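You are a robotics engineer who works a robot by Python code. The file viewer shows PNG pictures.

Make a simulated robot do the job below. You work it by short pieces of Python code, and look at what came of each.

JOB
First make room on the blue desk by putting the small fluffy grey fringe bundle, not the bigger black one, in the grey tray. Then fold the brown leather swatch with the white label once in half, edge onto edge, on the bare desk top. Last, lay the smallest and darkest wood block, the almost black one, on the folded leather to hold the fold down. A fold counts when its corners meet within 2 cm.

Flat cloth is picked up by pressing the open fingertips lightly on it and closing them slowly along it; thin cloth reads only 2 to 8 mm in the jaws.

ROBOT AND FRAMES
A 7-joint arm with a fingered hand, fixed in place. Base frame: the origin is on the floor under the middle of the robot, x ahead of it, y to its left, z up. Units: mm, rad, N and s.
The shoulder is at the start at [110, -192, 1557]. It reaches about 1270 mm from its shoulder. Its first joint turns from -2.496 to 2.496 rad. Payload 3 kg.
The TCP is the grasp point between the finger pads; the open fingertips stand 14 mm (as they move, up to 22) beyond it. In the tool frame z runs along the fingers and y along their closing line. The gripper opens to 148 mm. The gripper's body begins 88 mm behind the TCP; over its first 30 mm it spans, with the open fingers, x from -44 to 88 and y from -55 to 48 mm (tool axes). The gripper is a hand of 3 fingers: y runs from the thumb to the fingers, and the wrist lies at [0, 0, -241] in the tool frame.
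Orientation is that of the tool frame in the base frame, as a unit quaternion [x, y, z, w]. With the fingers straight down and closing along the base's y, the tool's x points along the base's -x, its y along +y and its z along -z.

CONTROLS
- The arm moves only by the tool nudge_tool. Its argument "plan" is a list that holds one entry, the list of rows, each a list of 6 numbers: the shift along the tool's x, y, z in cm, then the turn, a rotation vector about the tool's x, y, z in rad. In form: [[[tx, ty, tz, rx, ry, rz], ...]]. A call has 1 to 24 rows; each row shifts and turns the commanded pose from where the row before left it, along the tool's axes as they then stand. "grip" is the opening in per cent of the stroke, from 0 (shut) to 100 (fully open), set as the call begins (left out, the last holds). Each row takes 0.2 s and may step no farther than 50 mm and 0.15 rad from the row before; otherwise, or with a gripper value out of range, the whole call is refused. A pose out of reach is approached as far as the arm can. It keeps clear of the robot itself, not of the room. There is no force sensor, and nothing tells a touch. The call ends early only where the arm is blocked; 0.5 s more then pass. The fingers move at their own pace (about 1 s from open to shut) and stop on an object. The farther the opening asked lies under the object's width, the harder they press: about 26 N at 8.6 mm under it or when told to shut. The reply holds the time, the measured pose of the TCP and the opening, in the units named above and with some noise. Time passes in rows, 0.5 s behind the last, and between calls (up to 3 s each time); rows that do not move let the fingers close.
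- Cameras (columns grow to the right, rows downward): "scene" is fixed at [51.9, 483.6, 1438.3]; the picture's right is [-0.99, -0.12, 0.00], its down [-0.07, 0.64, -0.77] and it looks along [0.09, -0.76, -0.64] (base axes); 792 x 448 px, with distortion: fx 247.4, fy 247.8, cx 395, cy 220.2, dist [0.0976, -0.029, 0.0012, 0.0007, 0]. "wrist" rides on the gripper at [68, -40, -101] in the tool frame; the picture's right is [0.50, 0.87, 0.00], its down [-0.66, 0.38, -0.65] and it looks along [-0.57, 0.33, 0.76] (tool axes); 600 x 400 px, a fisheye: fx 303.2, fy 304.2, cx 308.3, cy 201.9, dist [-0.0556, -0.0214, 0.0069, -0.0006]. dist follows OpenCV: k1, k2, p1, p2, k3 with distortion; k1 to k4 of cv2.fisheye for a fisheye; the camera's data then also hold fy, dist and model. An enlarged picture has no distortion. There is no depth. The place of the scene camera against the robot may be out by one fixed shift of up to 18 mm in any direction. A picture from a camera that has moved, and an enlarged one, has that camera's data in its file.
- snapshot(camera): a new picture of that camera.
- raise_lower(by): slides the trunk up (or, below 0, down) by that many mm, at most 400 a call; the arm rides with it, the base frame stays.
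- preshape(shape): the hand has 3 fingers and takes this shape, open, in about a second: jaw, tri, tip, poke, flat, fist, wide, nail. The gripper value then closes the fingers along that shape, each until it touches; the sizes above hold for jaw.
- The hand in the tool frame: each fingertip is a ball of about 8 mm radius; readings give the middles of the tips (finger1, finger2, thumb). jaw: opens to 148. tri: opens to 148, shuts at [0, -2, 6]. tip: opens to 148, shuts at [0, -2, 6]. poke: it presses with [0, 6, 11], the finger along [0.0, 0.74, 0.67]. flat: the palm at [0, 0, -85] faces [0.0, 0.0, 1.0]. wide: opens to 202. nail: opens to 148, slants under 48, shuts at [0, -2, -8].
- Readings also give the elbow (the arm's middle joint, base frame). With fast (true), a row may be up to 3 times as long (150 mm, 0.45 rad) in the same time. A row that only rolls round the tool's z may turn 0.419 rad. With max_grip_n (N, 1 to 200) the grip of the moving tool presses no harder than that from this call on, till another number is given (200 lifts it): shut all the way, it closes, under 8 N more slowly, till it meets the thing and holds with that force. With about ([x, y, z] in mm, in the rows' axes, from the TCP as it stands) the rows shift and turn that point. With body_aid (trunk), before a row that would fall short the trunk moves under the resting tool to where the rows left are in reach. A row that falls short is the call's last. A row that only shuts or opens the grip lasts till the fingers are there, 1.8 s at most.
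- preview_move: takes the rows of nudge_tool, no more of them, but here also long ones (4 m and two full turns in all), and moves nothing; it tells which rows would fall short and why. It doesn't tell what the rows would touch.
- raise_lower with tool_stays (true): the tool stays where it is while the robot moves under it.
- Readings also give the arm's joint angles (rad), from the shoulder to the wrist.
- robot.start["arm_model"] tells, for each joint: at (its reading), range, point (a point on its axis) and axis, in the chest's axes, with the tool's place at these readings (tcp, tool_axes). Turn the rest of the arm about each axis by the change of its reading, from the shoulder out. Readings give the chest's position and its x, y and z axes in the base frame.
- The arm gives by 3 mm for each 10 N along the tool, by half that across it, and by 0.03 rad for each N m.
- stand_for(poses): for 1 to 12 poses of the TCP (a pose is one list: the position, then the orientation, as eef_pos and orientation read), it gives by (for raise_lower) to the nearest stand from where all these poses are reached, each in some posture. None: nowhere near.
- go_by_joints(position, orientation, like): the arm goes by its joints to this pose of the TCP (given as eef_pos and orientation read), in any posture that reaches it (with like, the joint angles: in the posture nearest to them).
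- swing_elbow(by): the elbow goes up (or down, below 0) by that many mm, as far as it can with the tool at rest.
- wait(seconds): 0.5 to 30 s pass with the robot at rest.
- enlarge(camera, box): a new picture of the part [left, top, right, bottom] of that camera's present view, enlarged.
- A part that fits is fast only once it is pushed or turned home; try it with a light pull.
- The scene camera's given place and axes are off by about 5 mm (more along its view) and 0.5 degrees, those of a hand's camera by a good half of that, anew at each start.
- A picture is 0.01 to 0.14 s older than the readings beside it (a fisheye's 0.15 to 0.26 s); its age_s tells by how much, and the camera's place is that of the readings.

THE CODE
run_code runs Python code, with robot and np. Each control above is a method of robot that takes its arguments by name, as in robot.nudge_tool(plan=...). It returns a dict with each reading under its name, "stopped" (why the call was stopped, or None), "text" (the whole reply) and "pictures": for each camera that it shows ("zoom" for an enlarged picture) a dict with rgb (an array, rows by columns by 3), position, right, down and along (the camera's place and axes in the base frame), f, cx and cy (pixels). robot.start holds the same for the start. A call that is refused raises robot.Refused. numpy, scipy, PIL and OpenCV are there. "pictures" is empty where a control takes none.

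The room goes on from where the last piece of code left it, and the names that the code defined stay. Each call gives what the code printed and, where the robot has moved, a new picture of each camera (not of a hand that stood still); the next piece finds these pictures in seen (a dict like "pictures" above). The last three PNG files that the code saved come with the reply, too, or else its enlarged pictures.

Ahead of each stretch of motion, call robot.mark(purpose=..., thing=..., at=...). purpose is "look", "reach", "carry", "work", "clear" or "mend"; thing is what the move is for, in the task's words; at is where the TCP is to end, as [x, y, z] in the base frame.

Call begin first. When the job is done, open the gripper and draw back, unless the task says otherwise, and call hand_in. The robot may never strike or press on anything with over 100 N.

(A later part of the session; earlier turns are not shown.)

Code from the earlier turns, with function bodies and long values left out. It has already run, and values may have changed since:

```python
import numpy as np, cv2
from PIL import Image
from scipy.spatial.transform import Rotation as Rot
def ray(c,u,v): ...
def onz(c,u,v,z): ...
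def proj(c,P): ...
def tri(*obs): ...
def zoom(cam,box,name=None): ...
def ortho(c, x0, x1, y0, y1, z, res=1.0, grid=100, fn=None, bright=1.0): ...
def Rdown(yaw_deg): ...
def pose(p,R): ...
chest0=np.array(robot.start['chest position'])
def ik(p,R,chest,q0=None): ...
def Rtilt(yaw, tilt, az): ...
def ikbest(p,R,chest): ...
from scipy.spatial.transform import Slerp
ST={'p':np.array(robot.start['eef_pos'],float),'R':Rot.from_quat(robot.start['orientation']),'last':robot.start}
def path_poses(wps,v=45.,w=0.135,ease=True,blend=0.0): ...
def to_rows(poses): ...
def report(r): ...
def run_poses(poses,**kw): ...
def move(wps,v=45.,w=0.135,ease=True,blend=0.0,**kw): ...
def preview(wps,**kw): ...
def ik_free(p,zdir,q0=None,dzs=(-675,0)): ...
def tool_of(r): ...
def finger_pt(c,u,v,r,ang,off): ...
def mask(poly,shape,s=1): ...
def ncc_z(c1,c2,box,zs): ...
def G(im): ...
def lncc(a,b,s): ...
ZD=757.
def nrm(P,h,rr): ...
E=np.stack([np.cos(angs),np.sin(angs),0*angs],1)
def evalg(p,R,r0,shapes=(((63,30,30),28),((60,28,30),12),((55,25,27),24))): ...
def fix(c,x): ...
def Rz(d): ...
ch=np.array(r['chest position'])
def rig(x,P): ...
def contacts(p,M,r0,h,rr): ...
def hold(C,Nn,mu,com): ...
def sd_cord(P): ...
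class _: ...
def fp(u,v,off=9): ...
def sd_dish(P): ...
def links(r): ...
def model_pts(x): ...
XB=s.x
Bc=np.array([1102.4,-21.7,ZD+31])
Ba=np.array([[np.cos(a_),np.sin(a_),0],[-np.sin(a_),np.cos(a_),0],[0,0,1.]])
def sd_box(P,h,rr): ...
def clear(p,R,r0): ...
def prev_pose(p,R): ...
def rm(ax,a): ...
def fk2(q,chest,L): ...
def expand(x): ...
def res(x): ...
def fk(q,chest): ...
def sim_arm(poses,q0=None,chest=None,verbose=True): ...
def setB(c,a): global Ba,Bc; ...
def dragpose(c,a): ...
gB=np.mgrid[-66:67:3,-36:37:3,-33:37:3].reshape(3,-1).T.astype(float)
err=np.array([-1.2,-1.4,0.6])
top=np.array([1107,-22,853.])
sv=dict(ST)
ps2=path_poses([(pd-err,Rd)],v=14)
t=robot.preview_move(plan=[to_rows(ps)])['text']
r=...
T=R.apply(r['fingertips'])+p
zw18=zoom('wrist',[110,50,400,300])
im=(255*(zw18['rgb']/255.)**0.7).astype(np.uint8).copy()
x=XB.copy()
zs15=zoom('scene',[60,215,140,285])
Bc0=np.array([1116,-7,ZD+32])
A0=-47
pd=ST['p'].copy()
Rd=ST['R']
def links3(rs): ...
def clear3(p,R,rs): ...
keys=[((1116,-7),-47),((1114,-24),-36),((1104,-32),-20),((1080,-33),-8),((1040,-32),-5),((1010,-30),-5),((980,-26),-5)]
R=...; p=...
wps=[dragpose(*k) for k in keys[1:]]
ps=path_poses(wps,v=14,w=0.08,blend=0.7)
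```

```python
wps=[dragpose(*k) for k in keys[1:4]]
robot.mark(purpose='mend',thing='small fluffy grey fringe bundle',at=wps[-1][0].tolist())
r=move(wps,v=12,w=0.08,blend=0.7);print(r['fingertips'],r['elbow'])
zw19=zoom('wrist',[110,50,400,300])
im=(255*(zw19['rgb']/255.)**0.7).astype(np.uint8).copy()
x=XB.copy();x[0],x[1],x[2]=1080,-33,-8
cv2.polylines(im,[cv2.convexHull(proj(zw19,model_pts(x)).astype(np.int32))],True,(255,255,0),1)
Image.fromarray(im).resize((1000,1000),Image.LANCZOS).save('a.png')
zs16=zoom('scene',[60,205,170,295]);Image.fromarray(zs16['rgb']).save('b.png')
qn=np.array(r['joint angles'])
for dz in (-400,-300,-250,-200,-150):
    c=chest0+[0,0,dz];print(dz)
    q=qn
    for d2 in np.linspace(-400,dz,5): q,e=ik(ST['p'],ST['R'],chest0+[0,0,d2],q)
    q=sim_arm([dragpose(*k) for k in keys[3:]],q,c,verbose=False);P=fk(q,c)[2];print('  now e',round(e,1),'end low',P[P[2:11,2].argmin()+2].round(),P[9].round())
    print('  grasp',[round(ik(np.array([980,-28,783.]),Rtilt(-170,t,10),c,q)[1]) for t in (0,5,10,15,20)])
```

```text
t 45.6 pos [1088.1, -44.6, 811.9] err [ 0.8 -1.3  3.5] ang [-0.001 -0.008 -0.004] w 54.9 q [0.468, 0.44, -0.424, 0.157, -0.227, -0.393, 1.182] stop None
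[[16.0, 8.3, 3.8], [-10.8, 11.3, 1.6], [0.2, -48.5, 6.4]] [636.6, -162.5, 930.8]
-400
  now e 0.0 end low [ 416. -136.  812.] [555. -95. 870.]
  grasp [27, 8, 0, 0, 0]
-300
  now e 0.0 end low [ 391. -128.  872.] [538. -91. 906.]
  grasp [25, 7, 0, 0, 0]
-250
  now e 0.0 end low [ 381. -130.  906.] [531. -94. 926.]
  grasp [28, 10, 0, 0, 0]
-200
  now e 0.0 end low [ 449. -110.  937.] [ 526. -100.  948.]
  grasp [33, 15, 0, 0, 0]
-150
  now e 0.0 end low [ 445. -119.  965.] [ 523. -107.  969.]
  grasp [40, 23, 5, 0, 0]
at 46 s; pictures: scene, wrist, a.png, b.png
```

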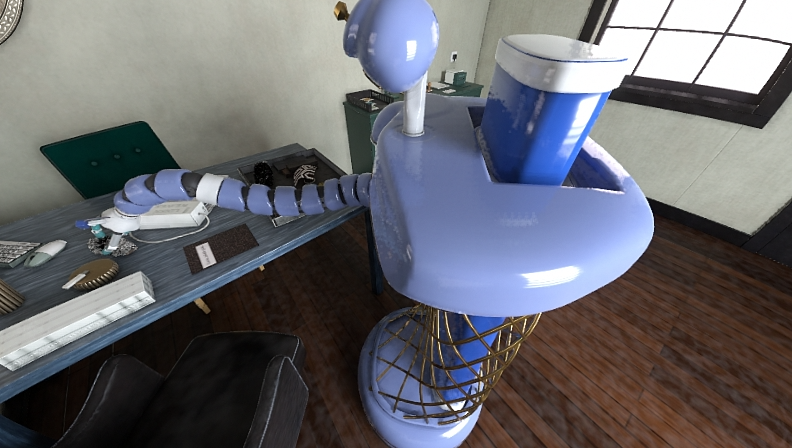

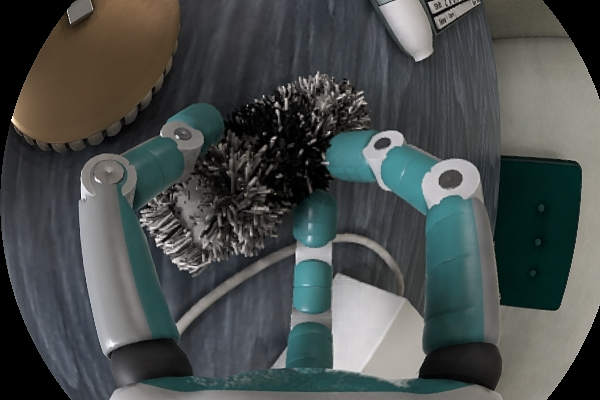

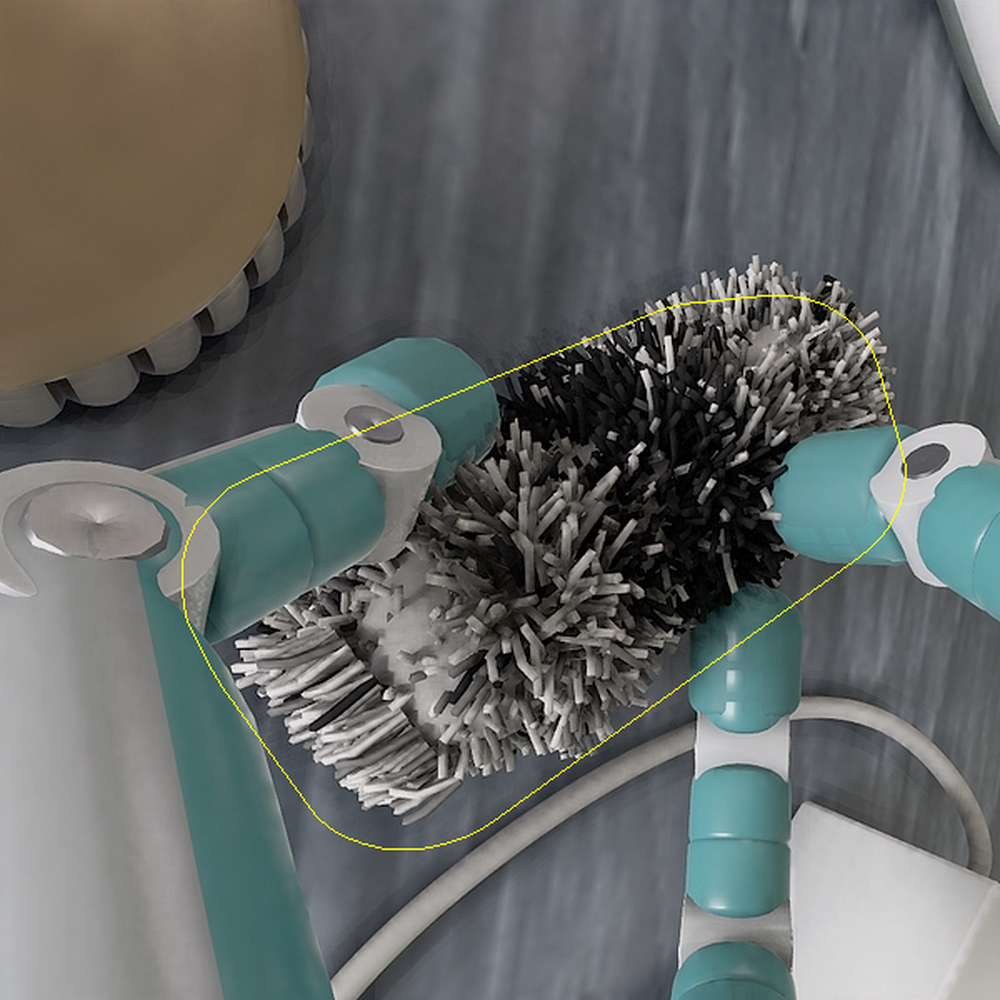

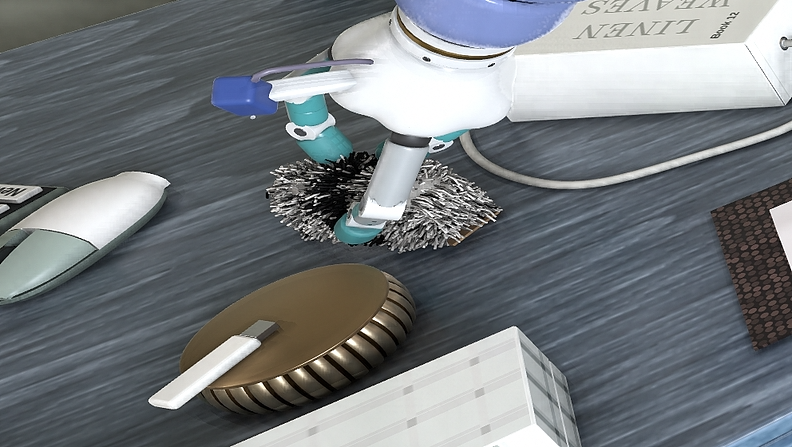

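```python
p,R=tool_of(r);print((R.apply(r['fingertips'])+p).round(1))
setB((1084,-30,ZD+32),-5)
for az,tilt,phi in [(15,48,7),(8,44,4),(4,42,2),(2,40,0),(4,45,2)]:
    R=Rtilt(az-150-phi,tilt,az)
    for z in (808,811):
        Tm=R.apply(39.5*E+[0,0,6]);M=Tm[1:].mean(0)
        p=np.r_[(Bc+6*Ba[0]-M)[:2],z]
        T=Tm+p;top=R.apply(35*E[0]+[0,0,6])+p
        print(az,tilt,phi,p.round(1),'side',((T[1:]-Bc)@Ba.T).round().tolist(),'top',((top-Bc)@Ba.T).round(),clear3(p,R,(48,48,48)),round(ik(p,R,ch,qn)[1],1))
```

```text
[[1102.7  -42.1  822.8]
 [1089.4  -59.4  806.8]
 [1069.3   -3.4  793.5]]
15 48 7 [1099.   -30.6  808. ] side [[15.0, -33.0, -3.0], [-3.0, 33.0, 4.0]] top [42.  6. 41.] [17.   7.2 12.4] 0.0
15 48 7 [1099.   -30.6  811. ] side [[15.0, -33.0, 0.0], [-3.0, 33.0, 7.0]] top [42.  6. 44.] [20.   8.9 14.8] 0.0
8 44 4 [1100.1  -30.5  808. ] side [[12.0, -34.0, -1.0], [-0.0, 34.0, 3.0]] top [45.  5. 39.] [19.5  6.5 13.2] 0.0
8 44 4 [1100.1  -30.5  811. ] side [[12.0, -34.0, 2.0], [-0.0, 34.0, 6.0]] top [45.  5. 42.] [22.5  8.3 15.8] 0.0
4 42 2 [1100.7  -30.5  808. ] side [[10.0, -34.0, 1.0], [2.0, 34.0, 2.0]] top [46.  4. 38.] [21.   6.1 14.1] 0.0
4 42 2 [1100.7  -30.5  811. ] side [[10.0, -34.0, 4.0], [2.0, 34.0, 5.0]] top [46.  4. 41.] [24.   8.1 16.8] 0.0
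2 40 0 [1101.2  -30.1  808. ] side [[10.0, -34.0, 2.0], [2.0, 34.0, 2.0]] top [48.  5. 37.] [22.5  6.  15.3] 0.0
2 40 0 [1101.2  -30.1  811. ] side [[10.0, -34.0, 5.0], [2.0, 34.0, 5.0]] top [48.  5. 40.] [25.5  8.  18. ] 0.0
4 45 2 [1099.7  -30.5  808. ] side [[11.0, -34.0, -0.0], [1.0, 34.0, 2.0]] top [45.  4. 39.] [20.3  4.9 13.5] 0.0
4 45 2 [1099.7  -30.5  811. ] side [[11.0, -34.0, 3.0], [1.0, 34.0, 5.0]] top [45.  4. 42.] [23.3  7.  16.1] 0.0
at 46 s; pictures: none, as the robot has not moved
```

```python
Rp=Rtilt(8-150-4,44,8);pp=np.array([1100,-30.5,809.])
p0,R0=ST['p'].copy(),ST['R']
ps=[(p0+[0,0,1],R0),(p0+[0,0,2],R0),(p0+[1,1,2],R0)]
sv=dict(ST);ST['p'],ST['R']=ps[-1];ps+=path_poses([(pp,Rp)],v=7,w=0.06);ST.update(sv)
t=robot.preview_move(plan=[to_rows(ps)])['text'];print(len(ps),t)
def overlay(c,cx,cy,a,r,fn):
    im=(255*(c['rgb']/255.)**0.7).astype(np.uint8).copy()
    x=XB.copy();x[0],x[1],x[2]=cx,cy,a
    cv2.polylines(im,[cv2.convexHull(proj(c,model_pts(x)).astype(np.int32))],True,(255,255,0),1)
    Image.fromarray(im).resize((1000,1000),Image.LANCZOS).save(fn)
if t.startswith('every row'):
    robot.mark(purpose='mend',thing='small fluffy grey fringe bundle',at=pp.tolist())
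    r=run_poses(ps,grip=56,max_grip_n=200);print(r['fingertips'],r['elbow'])
    zw20=zoom('wrist',[130,50,470,330]);overlay(zw20,1084,-30,-5,r,'a.png')
    zs17=zoom('scene',[70,210,160,285]);Image.fromarray(zs17['rgb']).save('b.png')
```

```text
6 every row is in reach
fingertips at the last pose, as now bent (base frame): [[1114.0, -29.0, 820.0], [1099.0, -46.0, 804.0], [1082.0, 10.0, 790.0]]
t 47.3 pos [1099.1, -31.3, 808.6] err [-0.9 -0.8 -0.4] ang [-0.004  0.003  0.   ] w 82.5 q [0.365, 0.496, -0.374, 0.099, -0.229, -0.384, 1.342] stop None
[[42.8, 24.6, 5.5], [-43.5, 25.1, 6.7], [-0.3, -48.2, 6.1]] [655.7, -139.9, 974.4]
at 47 s; pictures: scene, wrist, a.png, b.png
```

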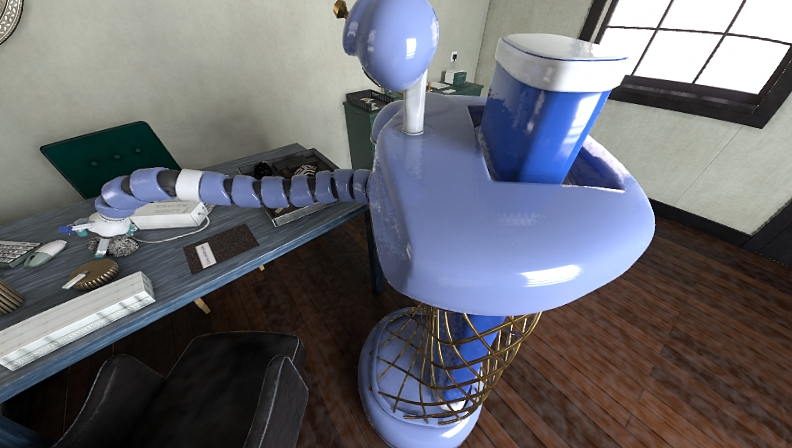

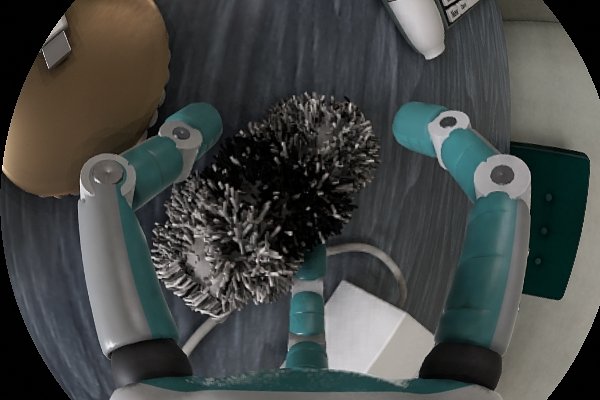

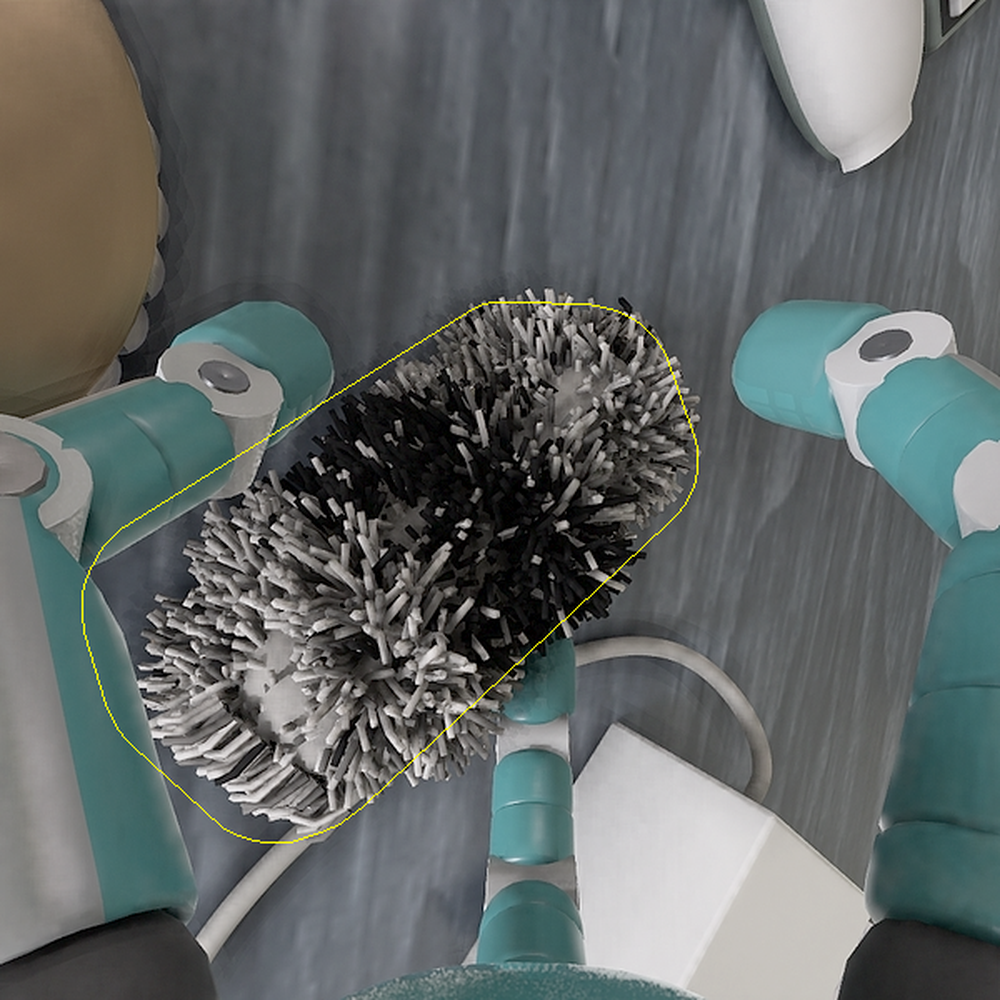

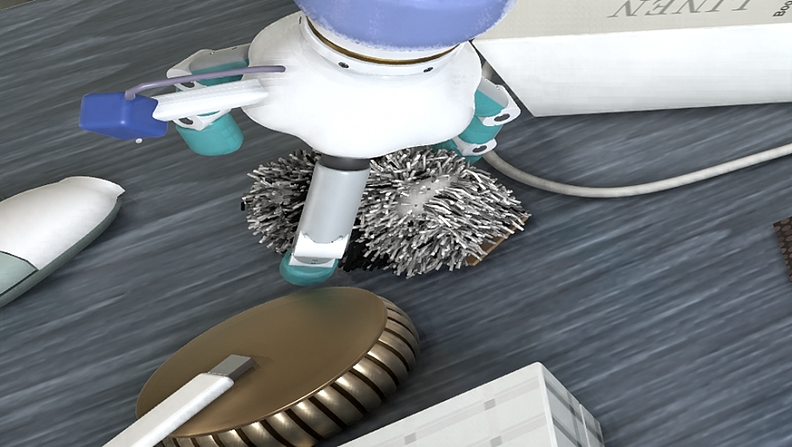

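```python
r=run_poses([(pp+[0,-2,0],Rp)]*4,grip=34);print(r['fingertips'],np.linalg.norm(np.array(r['fingertips'])[:,:2],axis=1))
Wc=robot.snapshot(camera='wrist')['pictures']['wrist']
```

```text
t 48.7 pos [1100.1, -34.4, 809.4] err [ 0.1 -1.9  0.4] ang [ 0.004 -0.007 -0.001] w 50.5 q [0.372, 0.492, -0.375, 0.103, -0.232, -0.384, 1.337] stop None
[[20.8, 11.6, 2.3], [-28.3, 17.1, 4.9], [0.1, -30.5, 3.9]] [23.816 33.065 30.5  ]
at 49 s; pictures: scene, wrist
```

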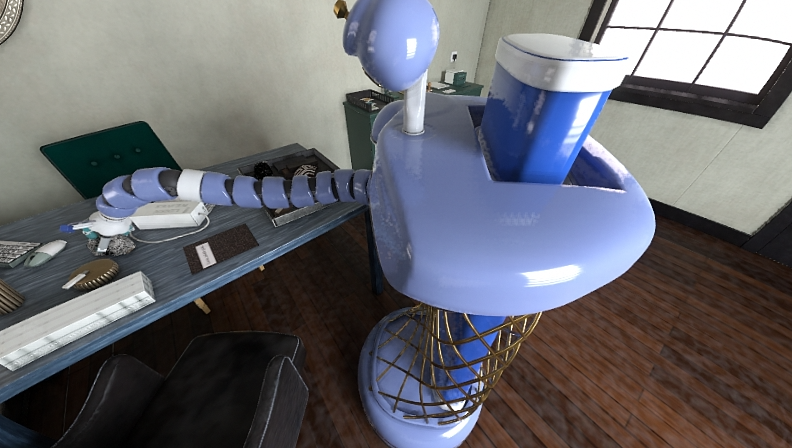

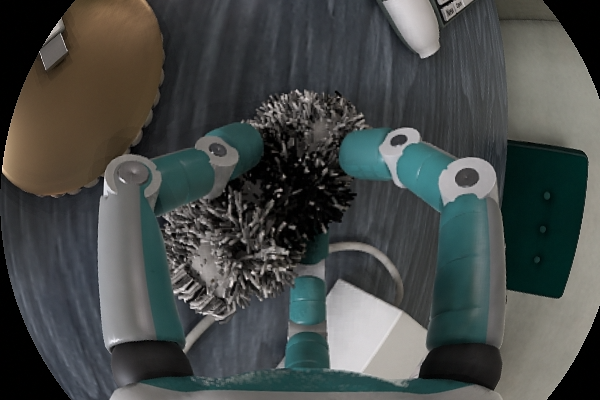

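```python
r=robot.snapshot(camera='wrist');print(r['text'])
p,R=tool_of(r);print((R.apply(r['fingertips'])+p).round(1))
zw21=zoom('wrist',[130,50,470,330]);overlay(zw21,1086,-35,0,r,'a.png')
zs18=zoom('scene',[80,215,150,275]);Image.fromarray(zs18['rgb']).save('b.png')
```

```text
taken
Traceback (most recent call last):
  File "code56", line 3, in <module>
    p,R=tool_of(r);print((R.apply(r['fingertips'])+p).round(1))
        ~~~~~~~^^^
  File "code20", line 5, in tool_of
    def tool_of(r): return np.array(r['eef_pos']),Rot.from_quat(r['orientation'])
                                    ~^^^^^^^^^^^
KeyError: 'eef_pos'
at 49 s; pictures: none, as the robot has not moved
```

```python
r=ST['last']
p,R=tool_of(r);print((R.apply(r['fingertips'])+p).round(1))
zw21=zoom('wrist',[130,50,470,330]);overlay(zw21,1086,-35,0,r,'a.png')
zs18=zoom('scene',[80,215,150,275]);Image.fromarray(zs18['rgb']).save('b.png')
```

```text
[[1118.7  -33.2  824.4]
 [1094.7  -63.2  793.3]
 [1089.6   -8.1  797.4]]
at 49 s; pictures: a.png, b.png
```

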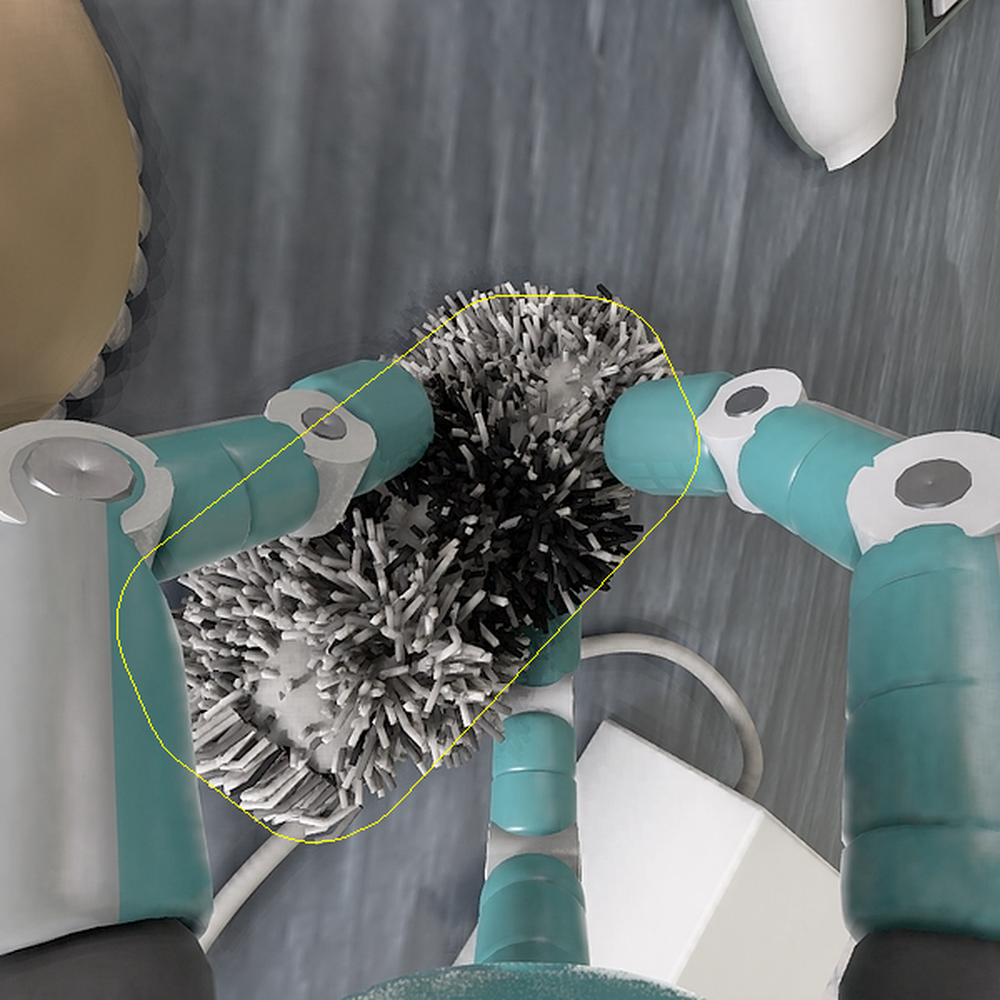

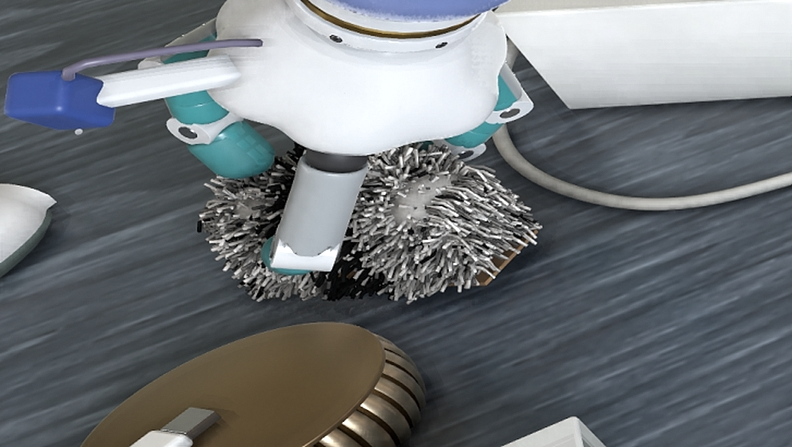

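```python
p1=ST['p']+[-42,1,6]
robot.mark(purpose='mend',thing='small fluffy grey fringe bundle',at=p1.tolist())
r=move([(ST['p']+[-5,0,5],Rp),(p1,Rp)],v=9);print(r['fingertips'],np.linalg.norm(np.array(r['fingertips'])[:,:2],axis=1),r['elbow'])
Wd=robot.snapshot(camera='wrist')['pictures']['wrist']
Image.fromarray((255*(np.hstack([Wc['rgb'],Wd['rgb']])/255.)**0.7).astype(np.uint8)).save('a.png')
zs19=zoom('scene',[80,215,150,275]);Image.fromarray(zs19['rgb']).save('b.png')
```

```text
t 50.7 pos [1057.4, -33.3, 815.4] err [-0.6 -1.8  0.4] ang [ 0.002 -0.002  0.001] w 48.3 q [0.452, 0.428, -0.468, 0.183, -0.4, -0.45, 1.276] stop None
[[26.9, 15.1, 5.5], [-29.3, 15.8, 5.6], [-0.4, -31.2, 6.3]] [30.848 33.289 31.203] [619.5, -132.3, 934.4]
at 51 s; pictures: scene, wrist, a.png, b.png
```

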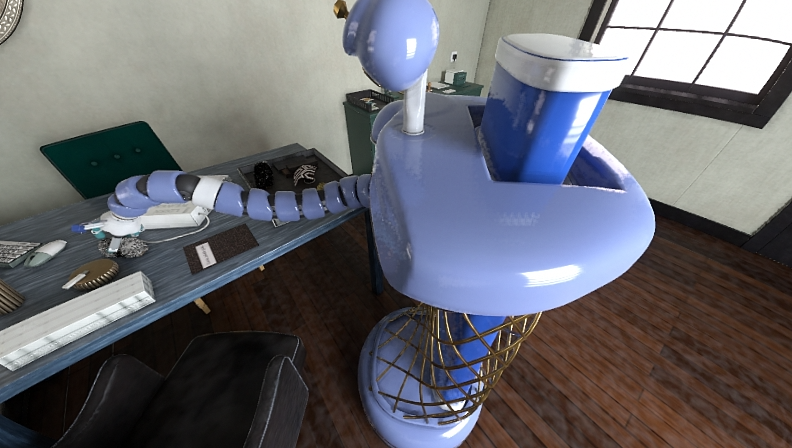

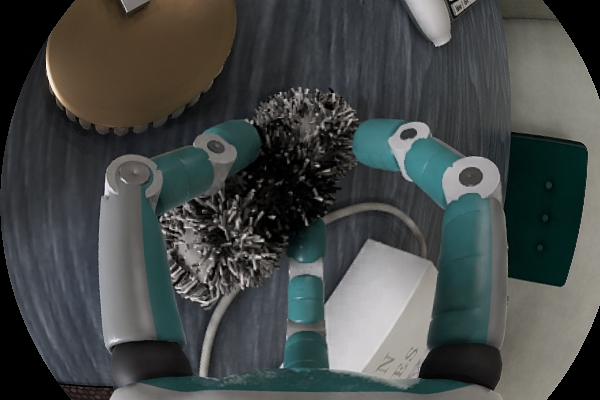

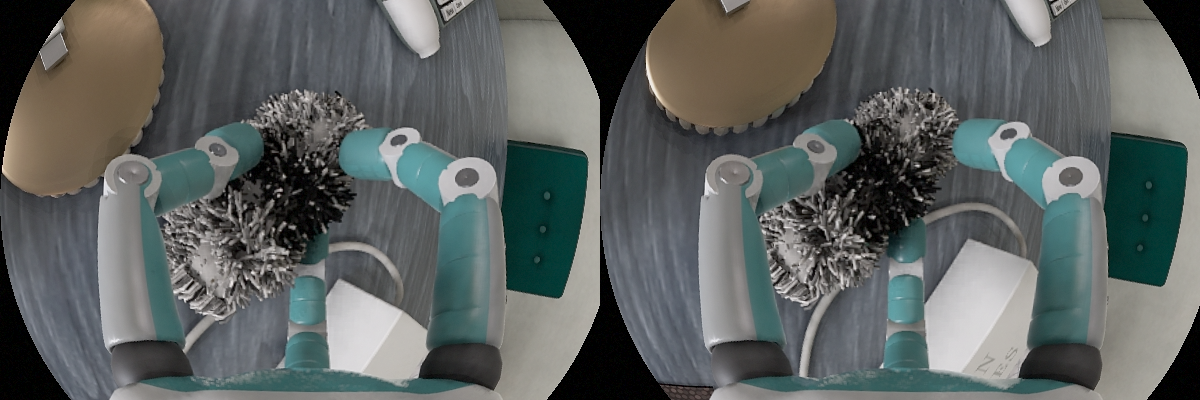

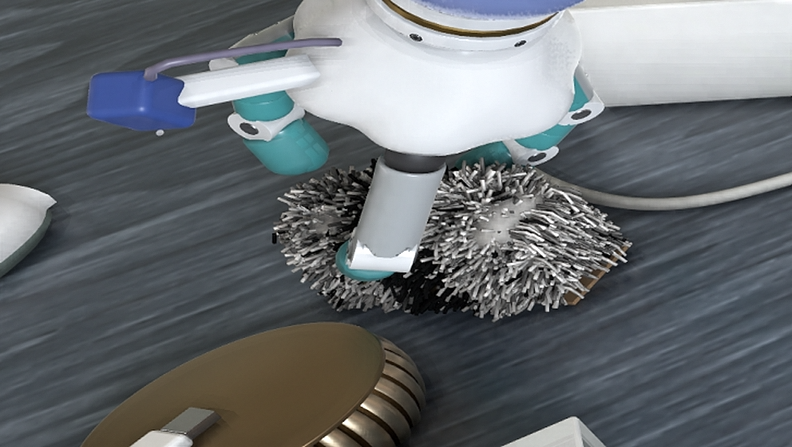

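```python
p1=np.array([975,-30,809.])
robot.mark(purpose='mend',thing='small fluffy grey fringe bundle',at=p1.tolist())
r=robot.raise_lower(by=190,tool_stays=True);report(r);print(r['elbow'],r['chest position'],r['fingertips'])
wps=[(np.array([1048,-32,809.]),Rp),(p1,Rp)]
ps=path_poses(wps,v=13)
sim_arm(ps[-1:])
t=robot.preview_move(plan=[to_rows(ps)])['text'];print(len(ps),t)
if t.startswith('every row') and np.linalg.norm(np.array(r['eef_pos'])-ST['p'])<6:
    r=run_poses(ps);print(r['fingertips'],r['elbow'])
    zw22=zoom('wrist',[130,50,470,330]);overlay(zw22,961,-32,0,r,'a.png')
    zs20=zoom('scene',[80,205,230,305]);Image.fromarray(zs20['rgb']).save('b.png')
```

```text
t 53.9 pos [1057.0, -31.8, 814.8] err [-1.  -0.3 -0.2] ang [-0.001  0.    -0.001] w 47.9 q [0.443, 0.361, -0.431, 0.127, -0.497, -0.326, 1.3] stop None
[605.7, -130.6, 1015.6] [2.1, -2.1, 1261.3] [[26.9, 15.6, 5.1], [-27.6, 18.4, 6.2], [-0.4, -31.2, 6.3]]
[975. -30. 809.] e 0.0 q [ 0.33  0.23 -0.47  0.3  -0.67 -0.41  0.99] low [445. -80. 936.] elbow [521. -64. 952.]
8 every row is in reach
fingertips at the last pose, as now bent (base frame): [[1000.0, -29.0, 828.0], [970.0, -60.0, 794.0], [965.0, -4.0, 796.0]]
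t 56.0 pos [974.9, -31.9, 811.0] err [-0.1 -1.9  2. ] ang [-0.001 -0.002  0.002] w 48.2 q [0.387, 0.222, -0.51, 0.286, -0.717, -0.401, 0.983] stop None
[[26.9, 15.6, 5.1], [-26.7, 19.2, 5.3], [0.7, -32.3, 5.5]] [518.9, -66.1, 959.9]
at 56 s; pictures: scene, wrist, a.png, b.png
```

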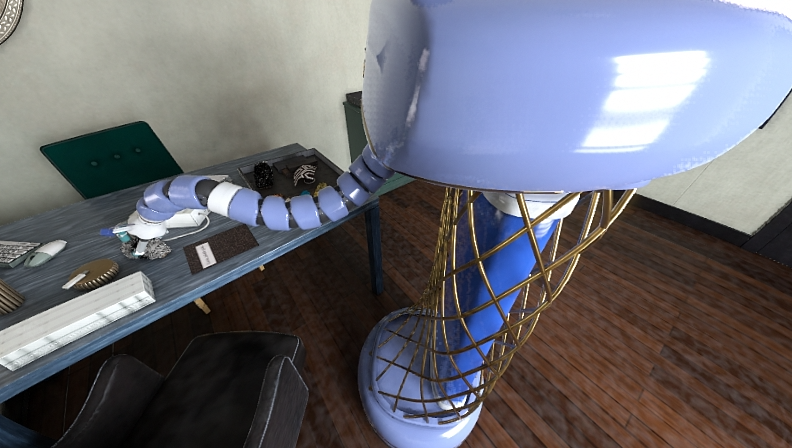

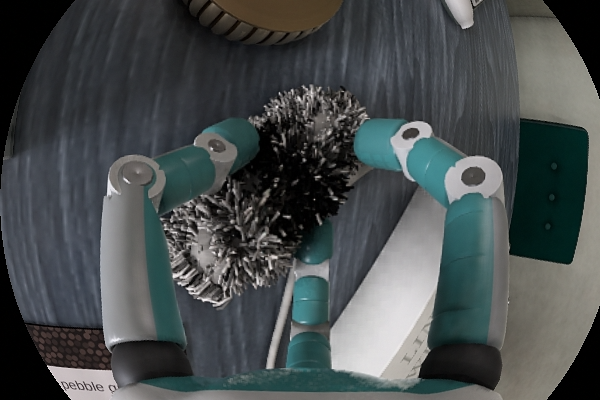

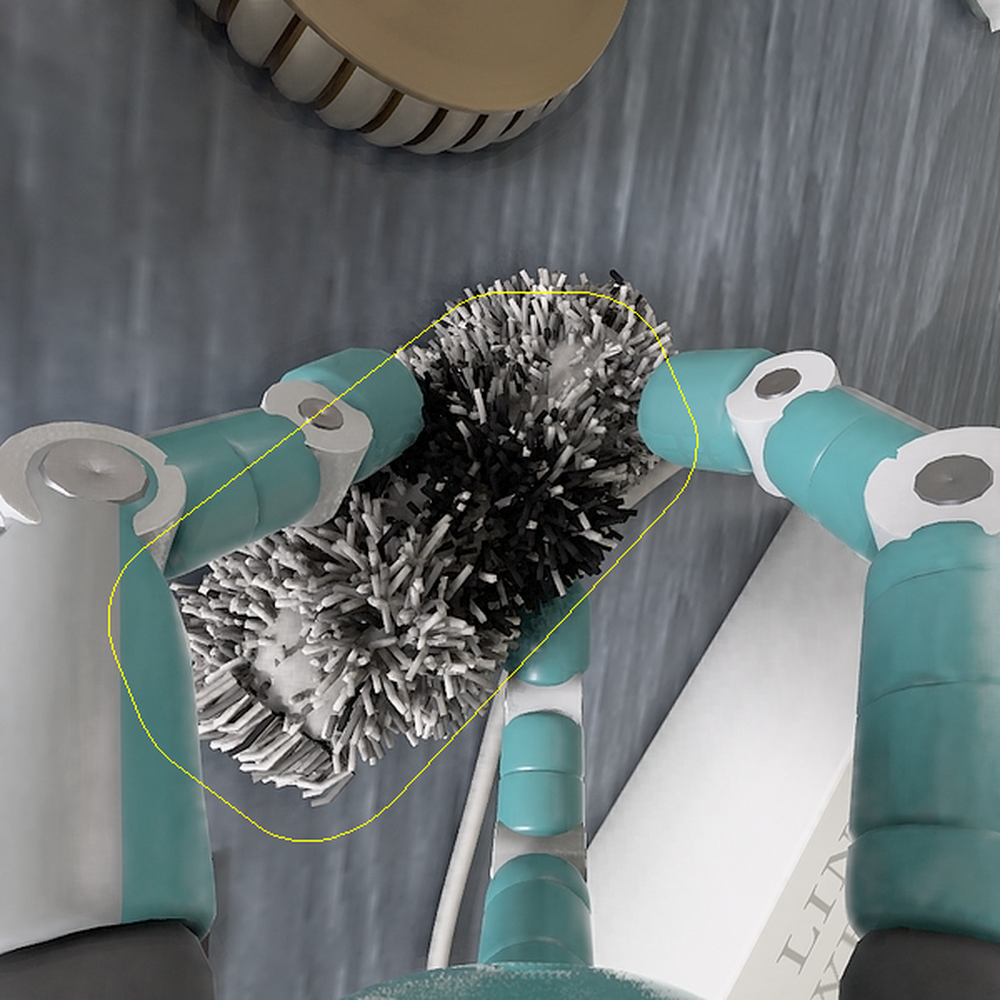

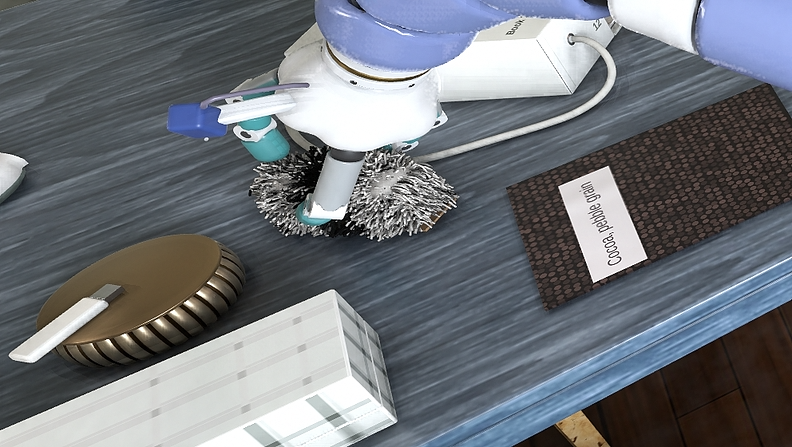

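```python
setB((966,-32,ZD+32),1)
Ru=Rtilt(-179,9,10);pu=np.array([965,-43,791.])
print(clear(pu,Ru,64),(Ru.apply(64*E+[0,0,6])+pu).round())
p0,R0=ST['p'].copy(),ST['R']
sl=Slerp([0,1],Rot.concatenate([R0,Ru]))
for h in (0,10,20,30):
    cl=[clear(p0+(pu-p0)*s+[0,0,h*np.sin(np.pi*s)],sl(s),64) for s in np.linspace(0,1,21)]
    print(h,np.min(cl,0))
print(prev_pose(pu,Ru))
```

```text
[10.2 32.5  5.2 17. ] [[1021.  -74.  793.]
 [ 912.  -76.  776.]
 [ 965.   21.  787.]]
0 [ 8.4 32.5  2.9 17. ]
10 [10.2 32.5  5.2 17. ]
20 [10.2 32.5  5.2 17. ]
30 [10.2 32.5  5.2 17. ]
every row is in reach
fingertips at the last pose, as now bent (base frame): [[992.0, -59.0, 791.0], [939.0, -63.0, 783.0], [965.0, -11.0, 787.0]]
at 56 s; pictures: scene, wrist
```

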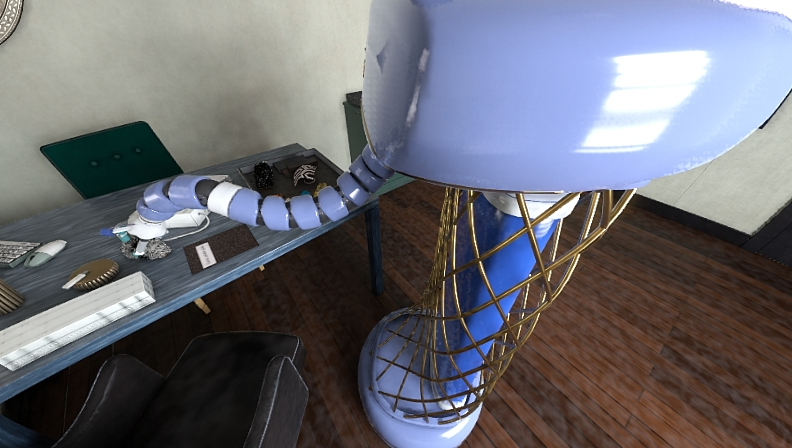

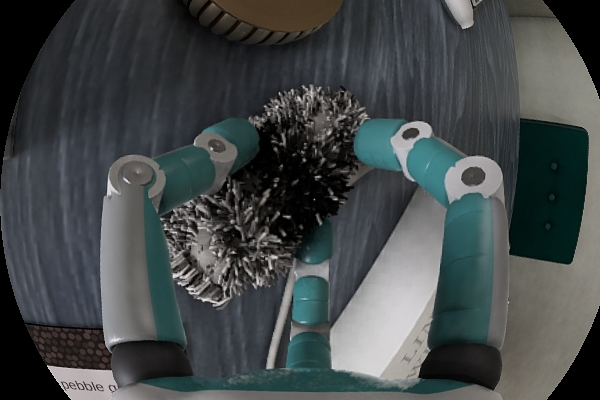

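```python
pu2=pu+[0,0.5,-0.5]
ss=np.cumsum([.3,.7,1,1,1,1,1,1,.7,.3]);ss/=ss[-1]
ps=[(p0+[0,0,1],R0),(p0+[0,0,2],R0)]+[(p0+(pu2-p0)*s+[0,0,14*np.sin(np.pi*s)+2*(1-s)],sl(s)) for s in ss]
t=robot.preview_move(plan=[to_rows(ps)])['text'];print(len(ps),t)
if t.startswith('every row'):
    robot.mark(purpose='reach',thing='small fluffy grey fringe bundle',at=pu2.tolist())
    r=run_poses(ps,grip=76);print(r['fingertips'],r['elbow'])
    zw23=zoom('wrist',[130,50,470,330]);overlay(zw23,966,-32,1,r,'a.png')
    zs21=zoom('scene',[90,200,210,290]);Image.fromarray(zs21['rgb']).save('b.png')
```

```text
12 every row is in reach
fingertips at the last pose, as now bent (base frame): [[992.0, -58.0, 790.0], [939.0, -62.0, 782.0], [965.0, -11.0, 786.0]]
t 60.2 pos [964.9, -43.8, 792.2] err [-0.1 -1.3  1.7] ang [-0.002  0.001  0.004] w 111.2 q [0.185, 0.469, -0.246, 0.068, -0.096, -0.513, 1.841] stop None
[[56.3, 31.7, 5.7], [-54.9, 32.3, 6.7], [0.0, -64.7, 6.5]] [665.0, -125.8, 1105.9]
at 60 s; pictures: scene, wrist, a.png, b.png
```

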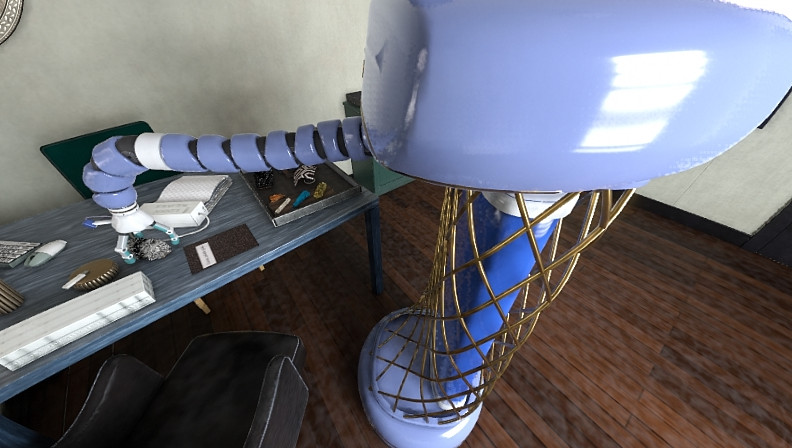

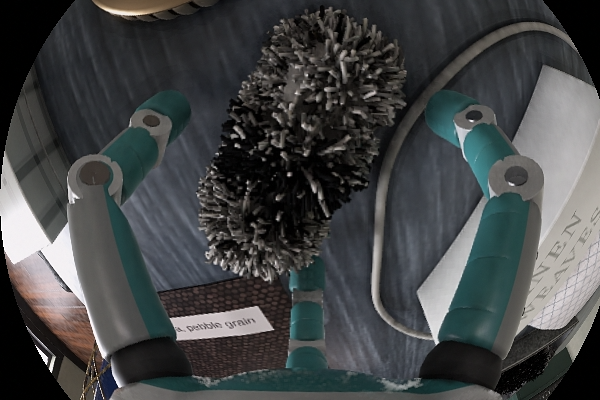

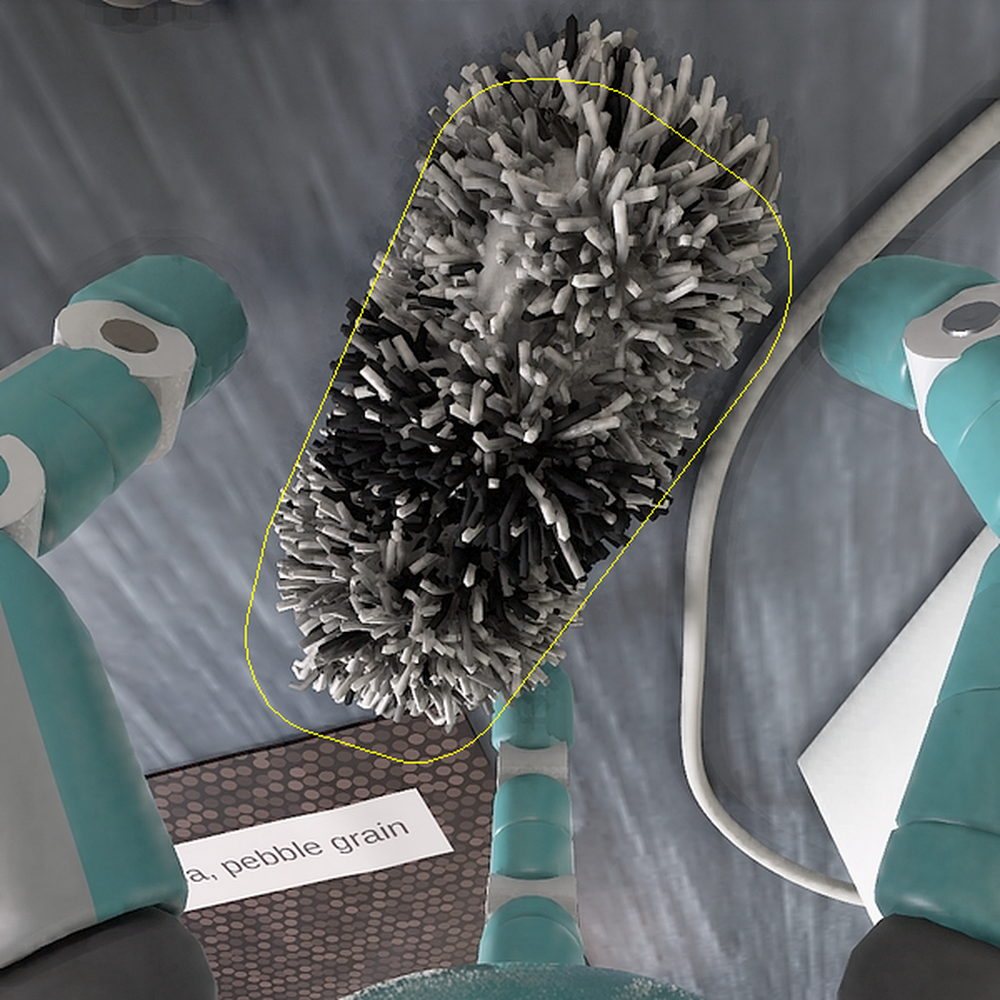

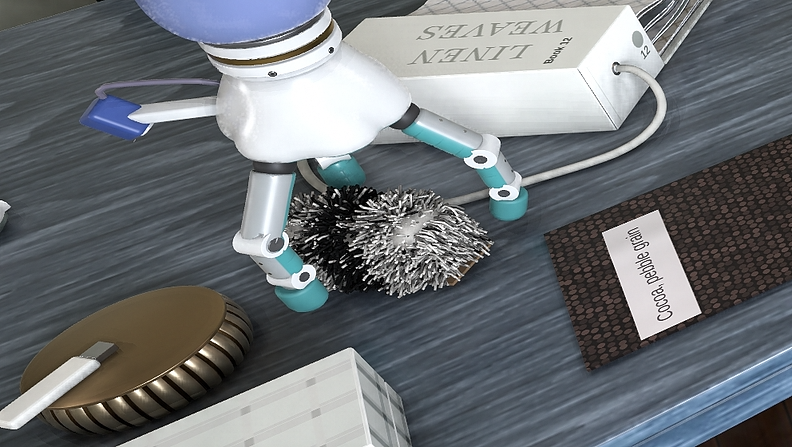

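```python
Ru2=Rtilt(-179,10.5,10);pu3=pu2+[6,1,-3]
ps=[(pu2+[3,0.5,-1.5],Rtilt(-179,9.7,10)),(pu3,Ru2)]
t=robot.preview_move(plan=[to_rows(ps+[(pu3+[-6,0,30],Ru2)])])['text'];print(t)
if t.startswith('every row'):
    r=run_poses(ps+[(pu3,Ru2)]*5,grip=0,max_grip_n=16);print(r['fingertips'])
    Wc=robot.snapshot(camera='wrist')['pictures']['wrist']
    robot.mark(purpose='carry',thing='small fluffy grey fringe bundle',at=(pu3+[-6,0,30]).tolist())
    r=move([(pu3+[-6,0,30],Ru2)],v=10);print(r['fingertips'])
    Wd=robot.snapshot(camera='wrist')['pictures']['wrist']
    Image.fromarray((255*(np.hstack([Wc['rgb'],Wd['rgb']])/255.)**0.7).astype(np.uint8)).save('a.png')
    zs22=zoom('scene',[90,200,210,290]);Image.fromarray(zs22['rgb']).save('b.png')
```

```text
every row is in reach
fingertips at the last pose, as now bent (base frame): [[1021.0, -73.0, 822.0], [912.0, -75.0, 802.0], [964.0, 22.0, 814.0]]
t 62.2 pos [970.7, -42.1, 788.5] err [-0.3 -0.6  1. ] ang [ 0.002  0.001 -0.003] w 80.9 q [0.183, 0.466, -0.244, 0.07, -0.105, -0.503, 1.845] stop None
[[33.5, 20.0, 5.5], [-34.4, 20.2, 5.9], [0.5, -61.4, 5.6]]
t 63.8 pos [965.7, -43.2, 818.5] err [ 0.7 -1.7  1. ] ang [ 0.002  0.001 -0.003] w 58.7 q [0.232, 0.457, -0.283, 0.101, -0.134, -0.541, 1.852] stop None
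[[16.6, 9.5, 6.3], [-15.0, 9.1, 6.3], [0.5, -61.4, 5.6]]
at 64 s; pictures: scene, wrist, a.png, b.png
```

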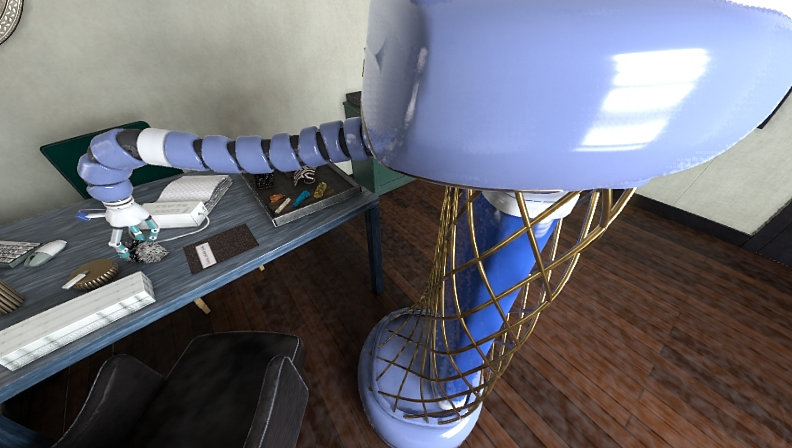

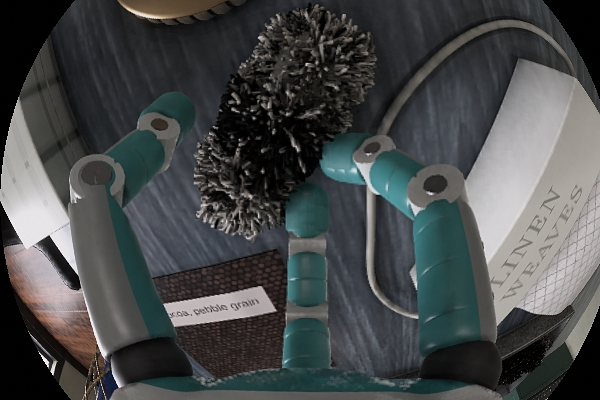

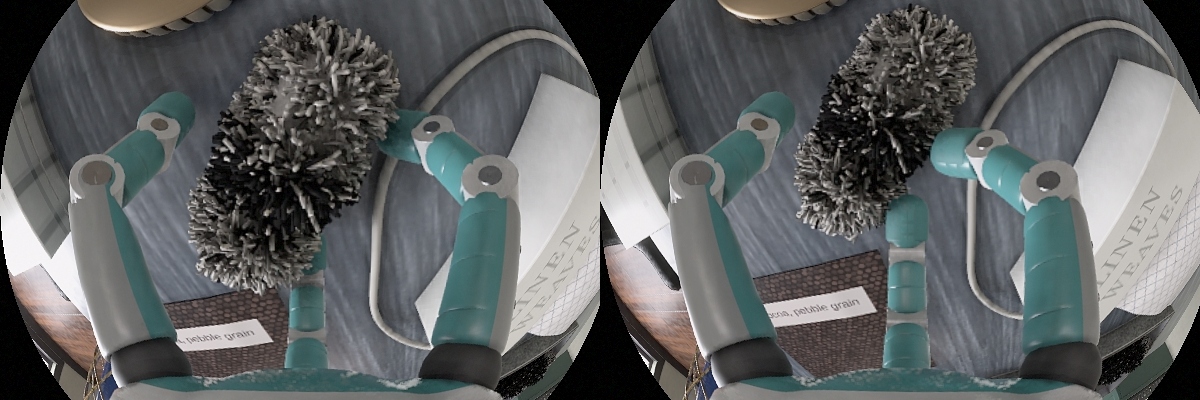

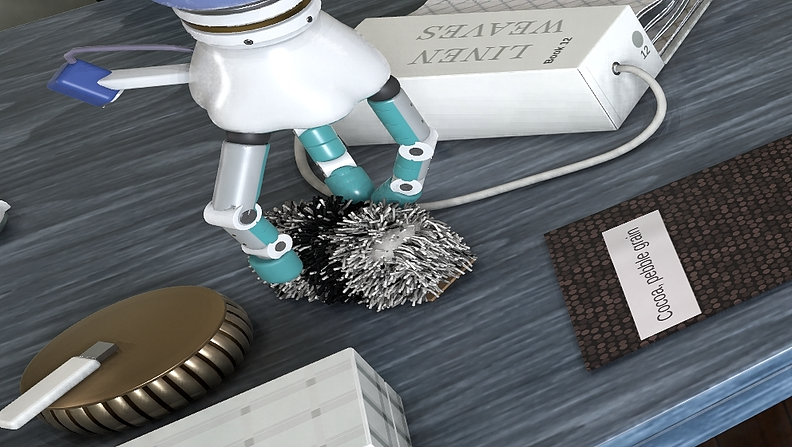

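```python
zw24=zoom('wrist',[130,0,470,300]);overlay(zw24,972,-28,1,r,'a.png')
Image.fromarray(np.vstack([zs21['rgb'],zs22['rgb']])).save('b.png')
```

```text
at 65 s; pictures: a.png, b.png
```

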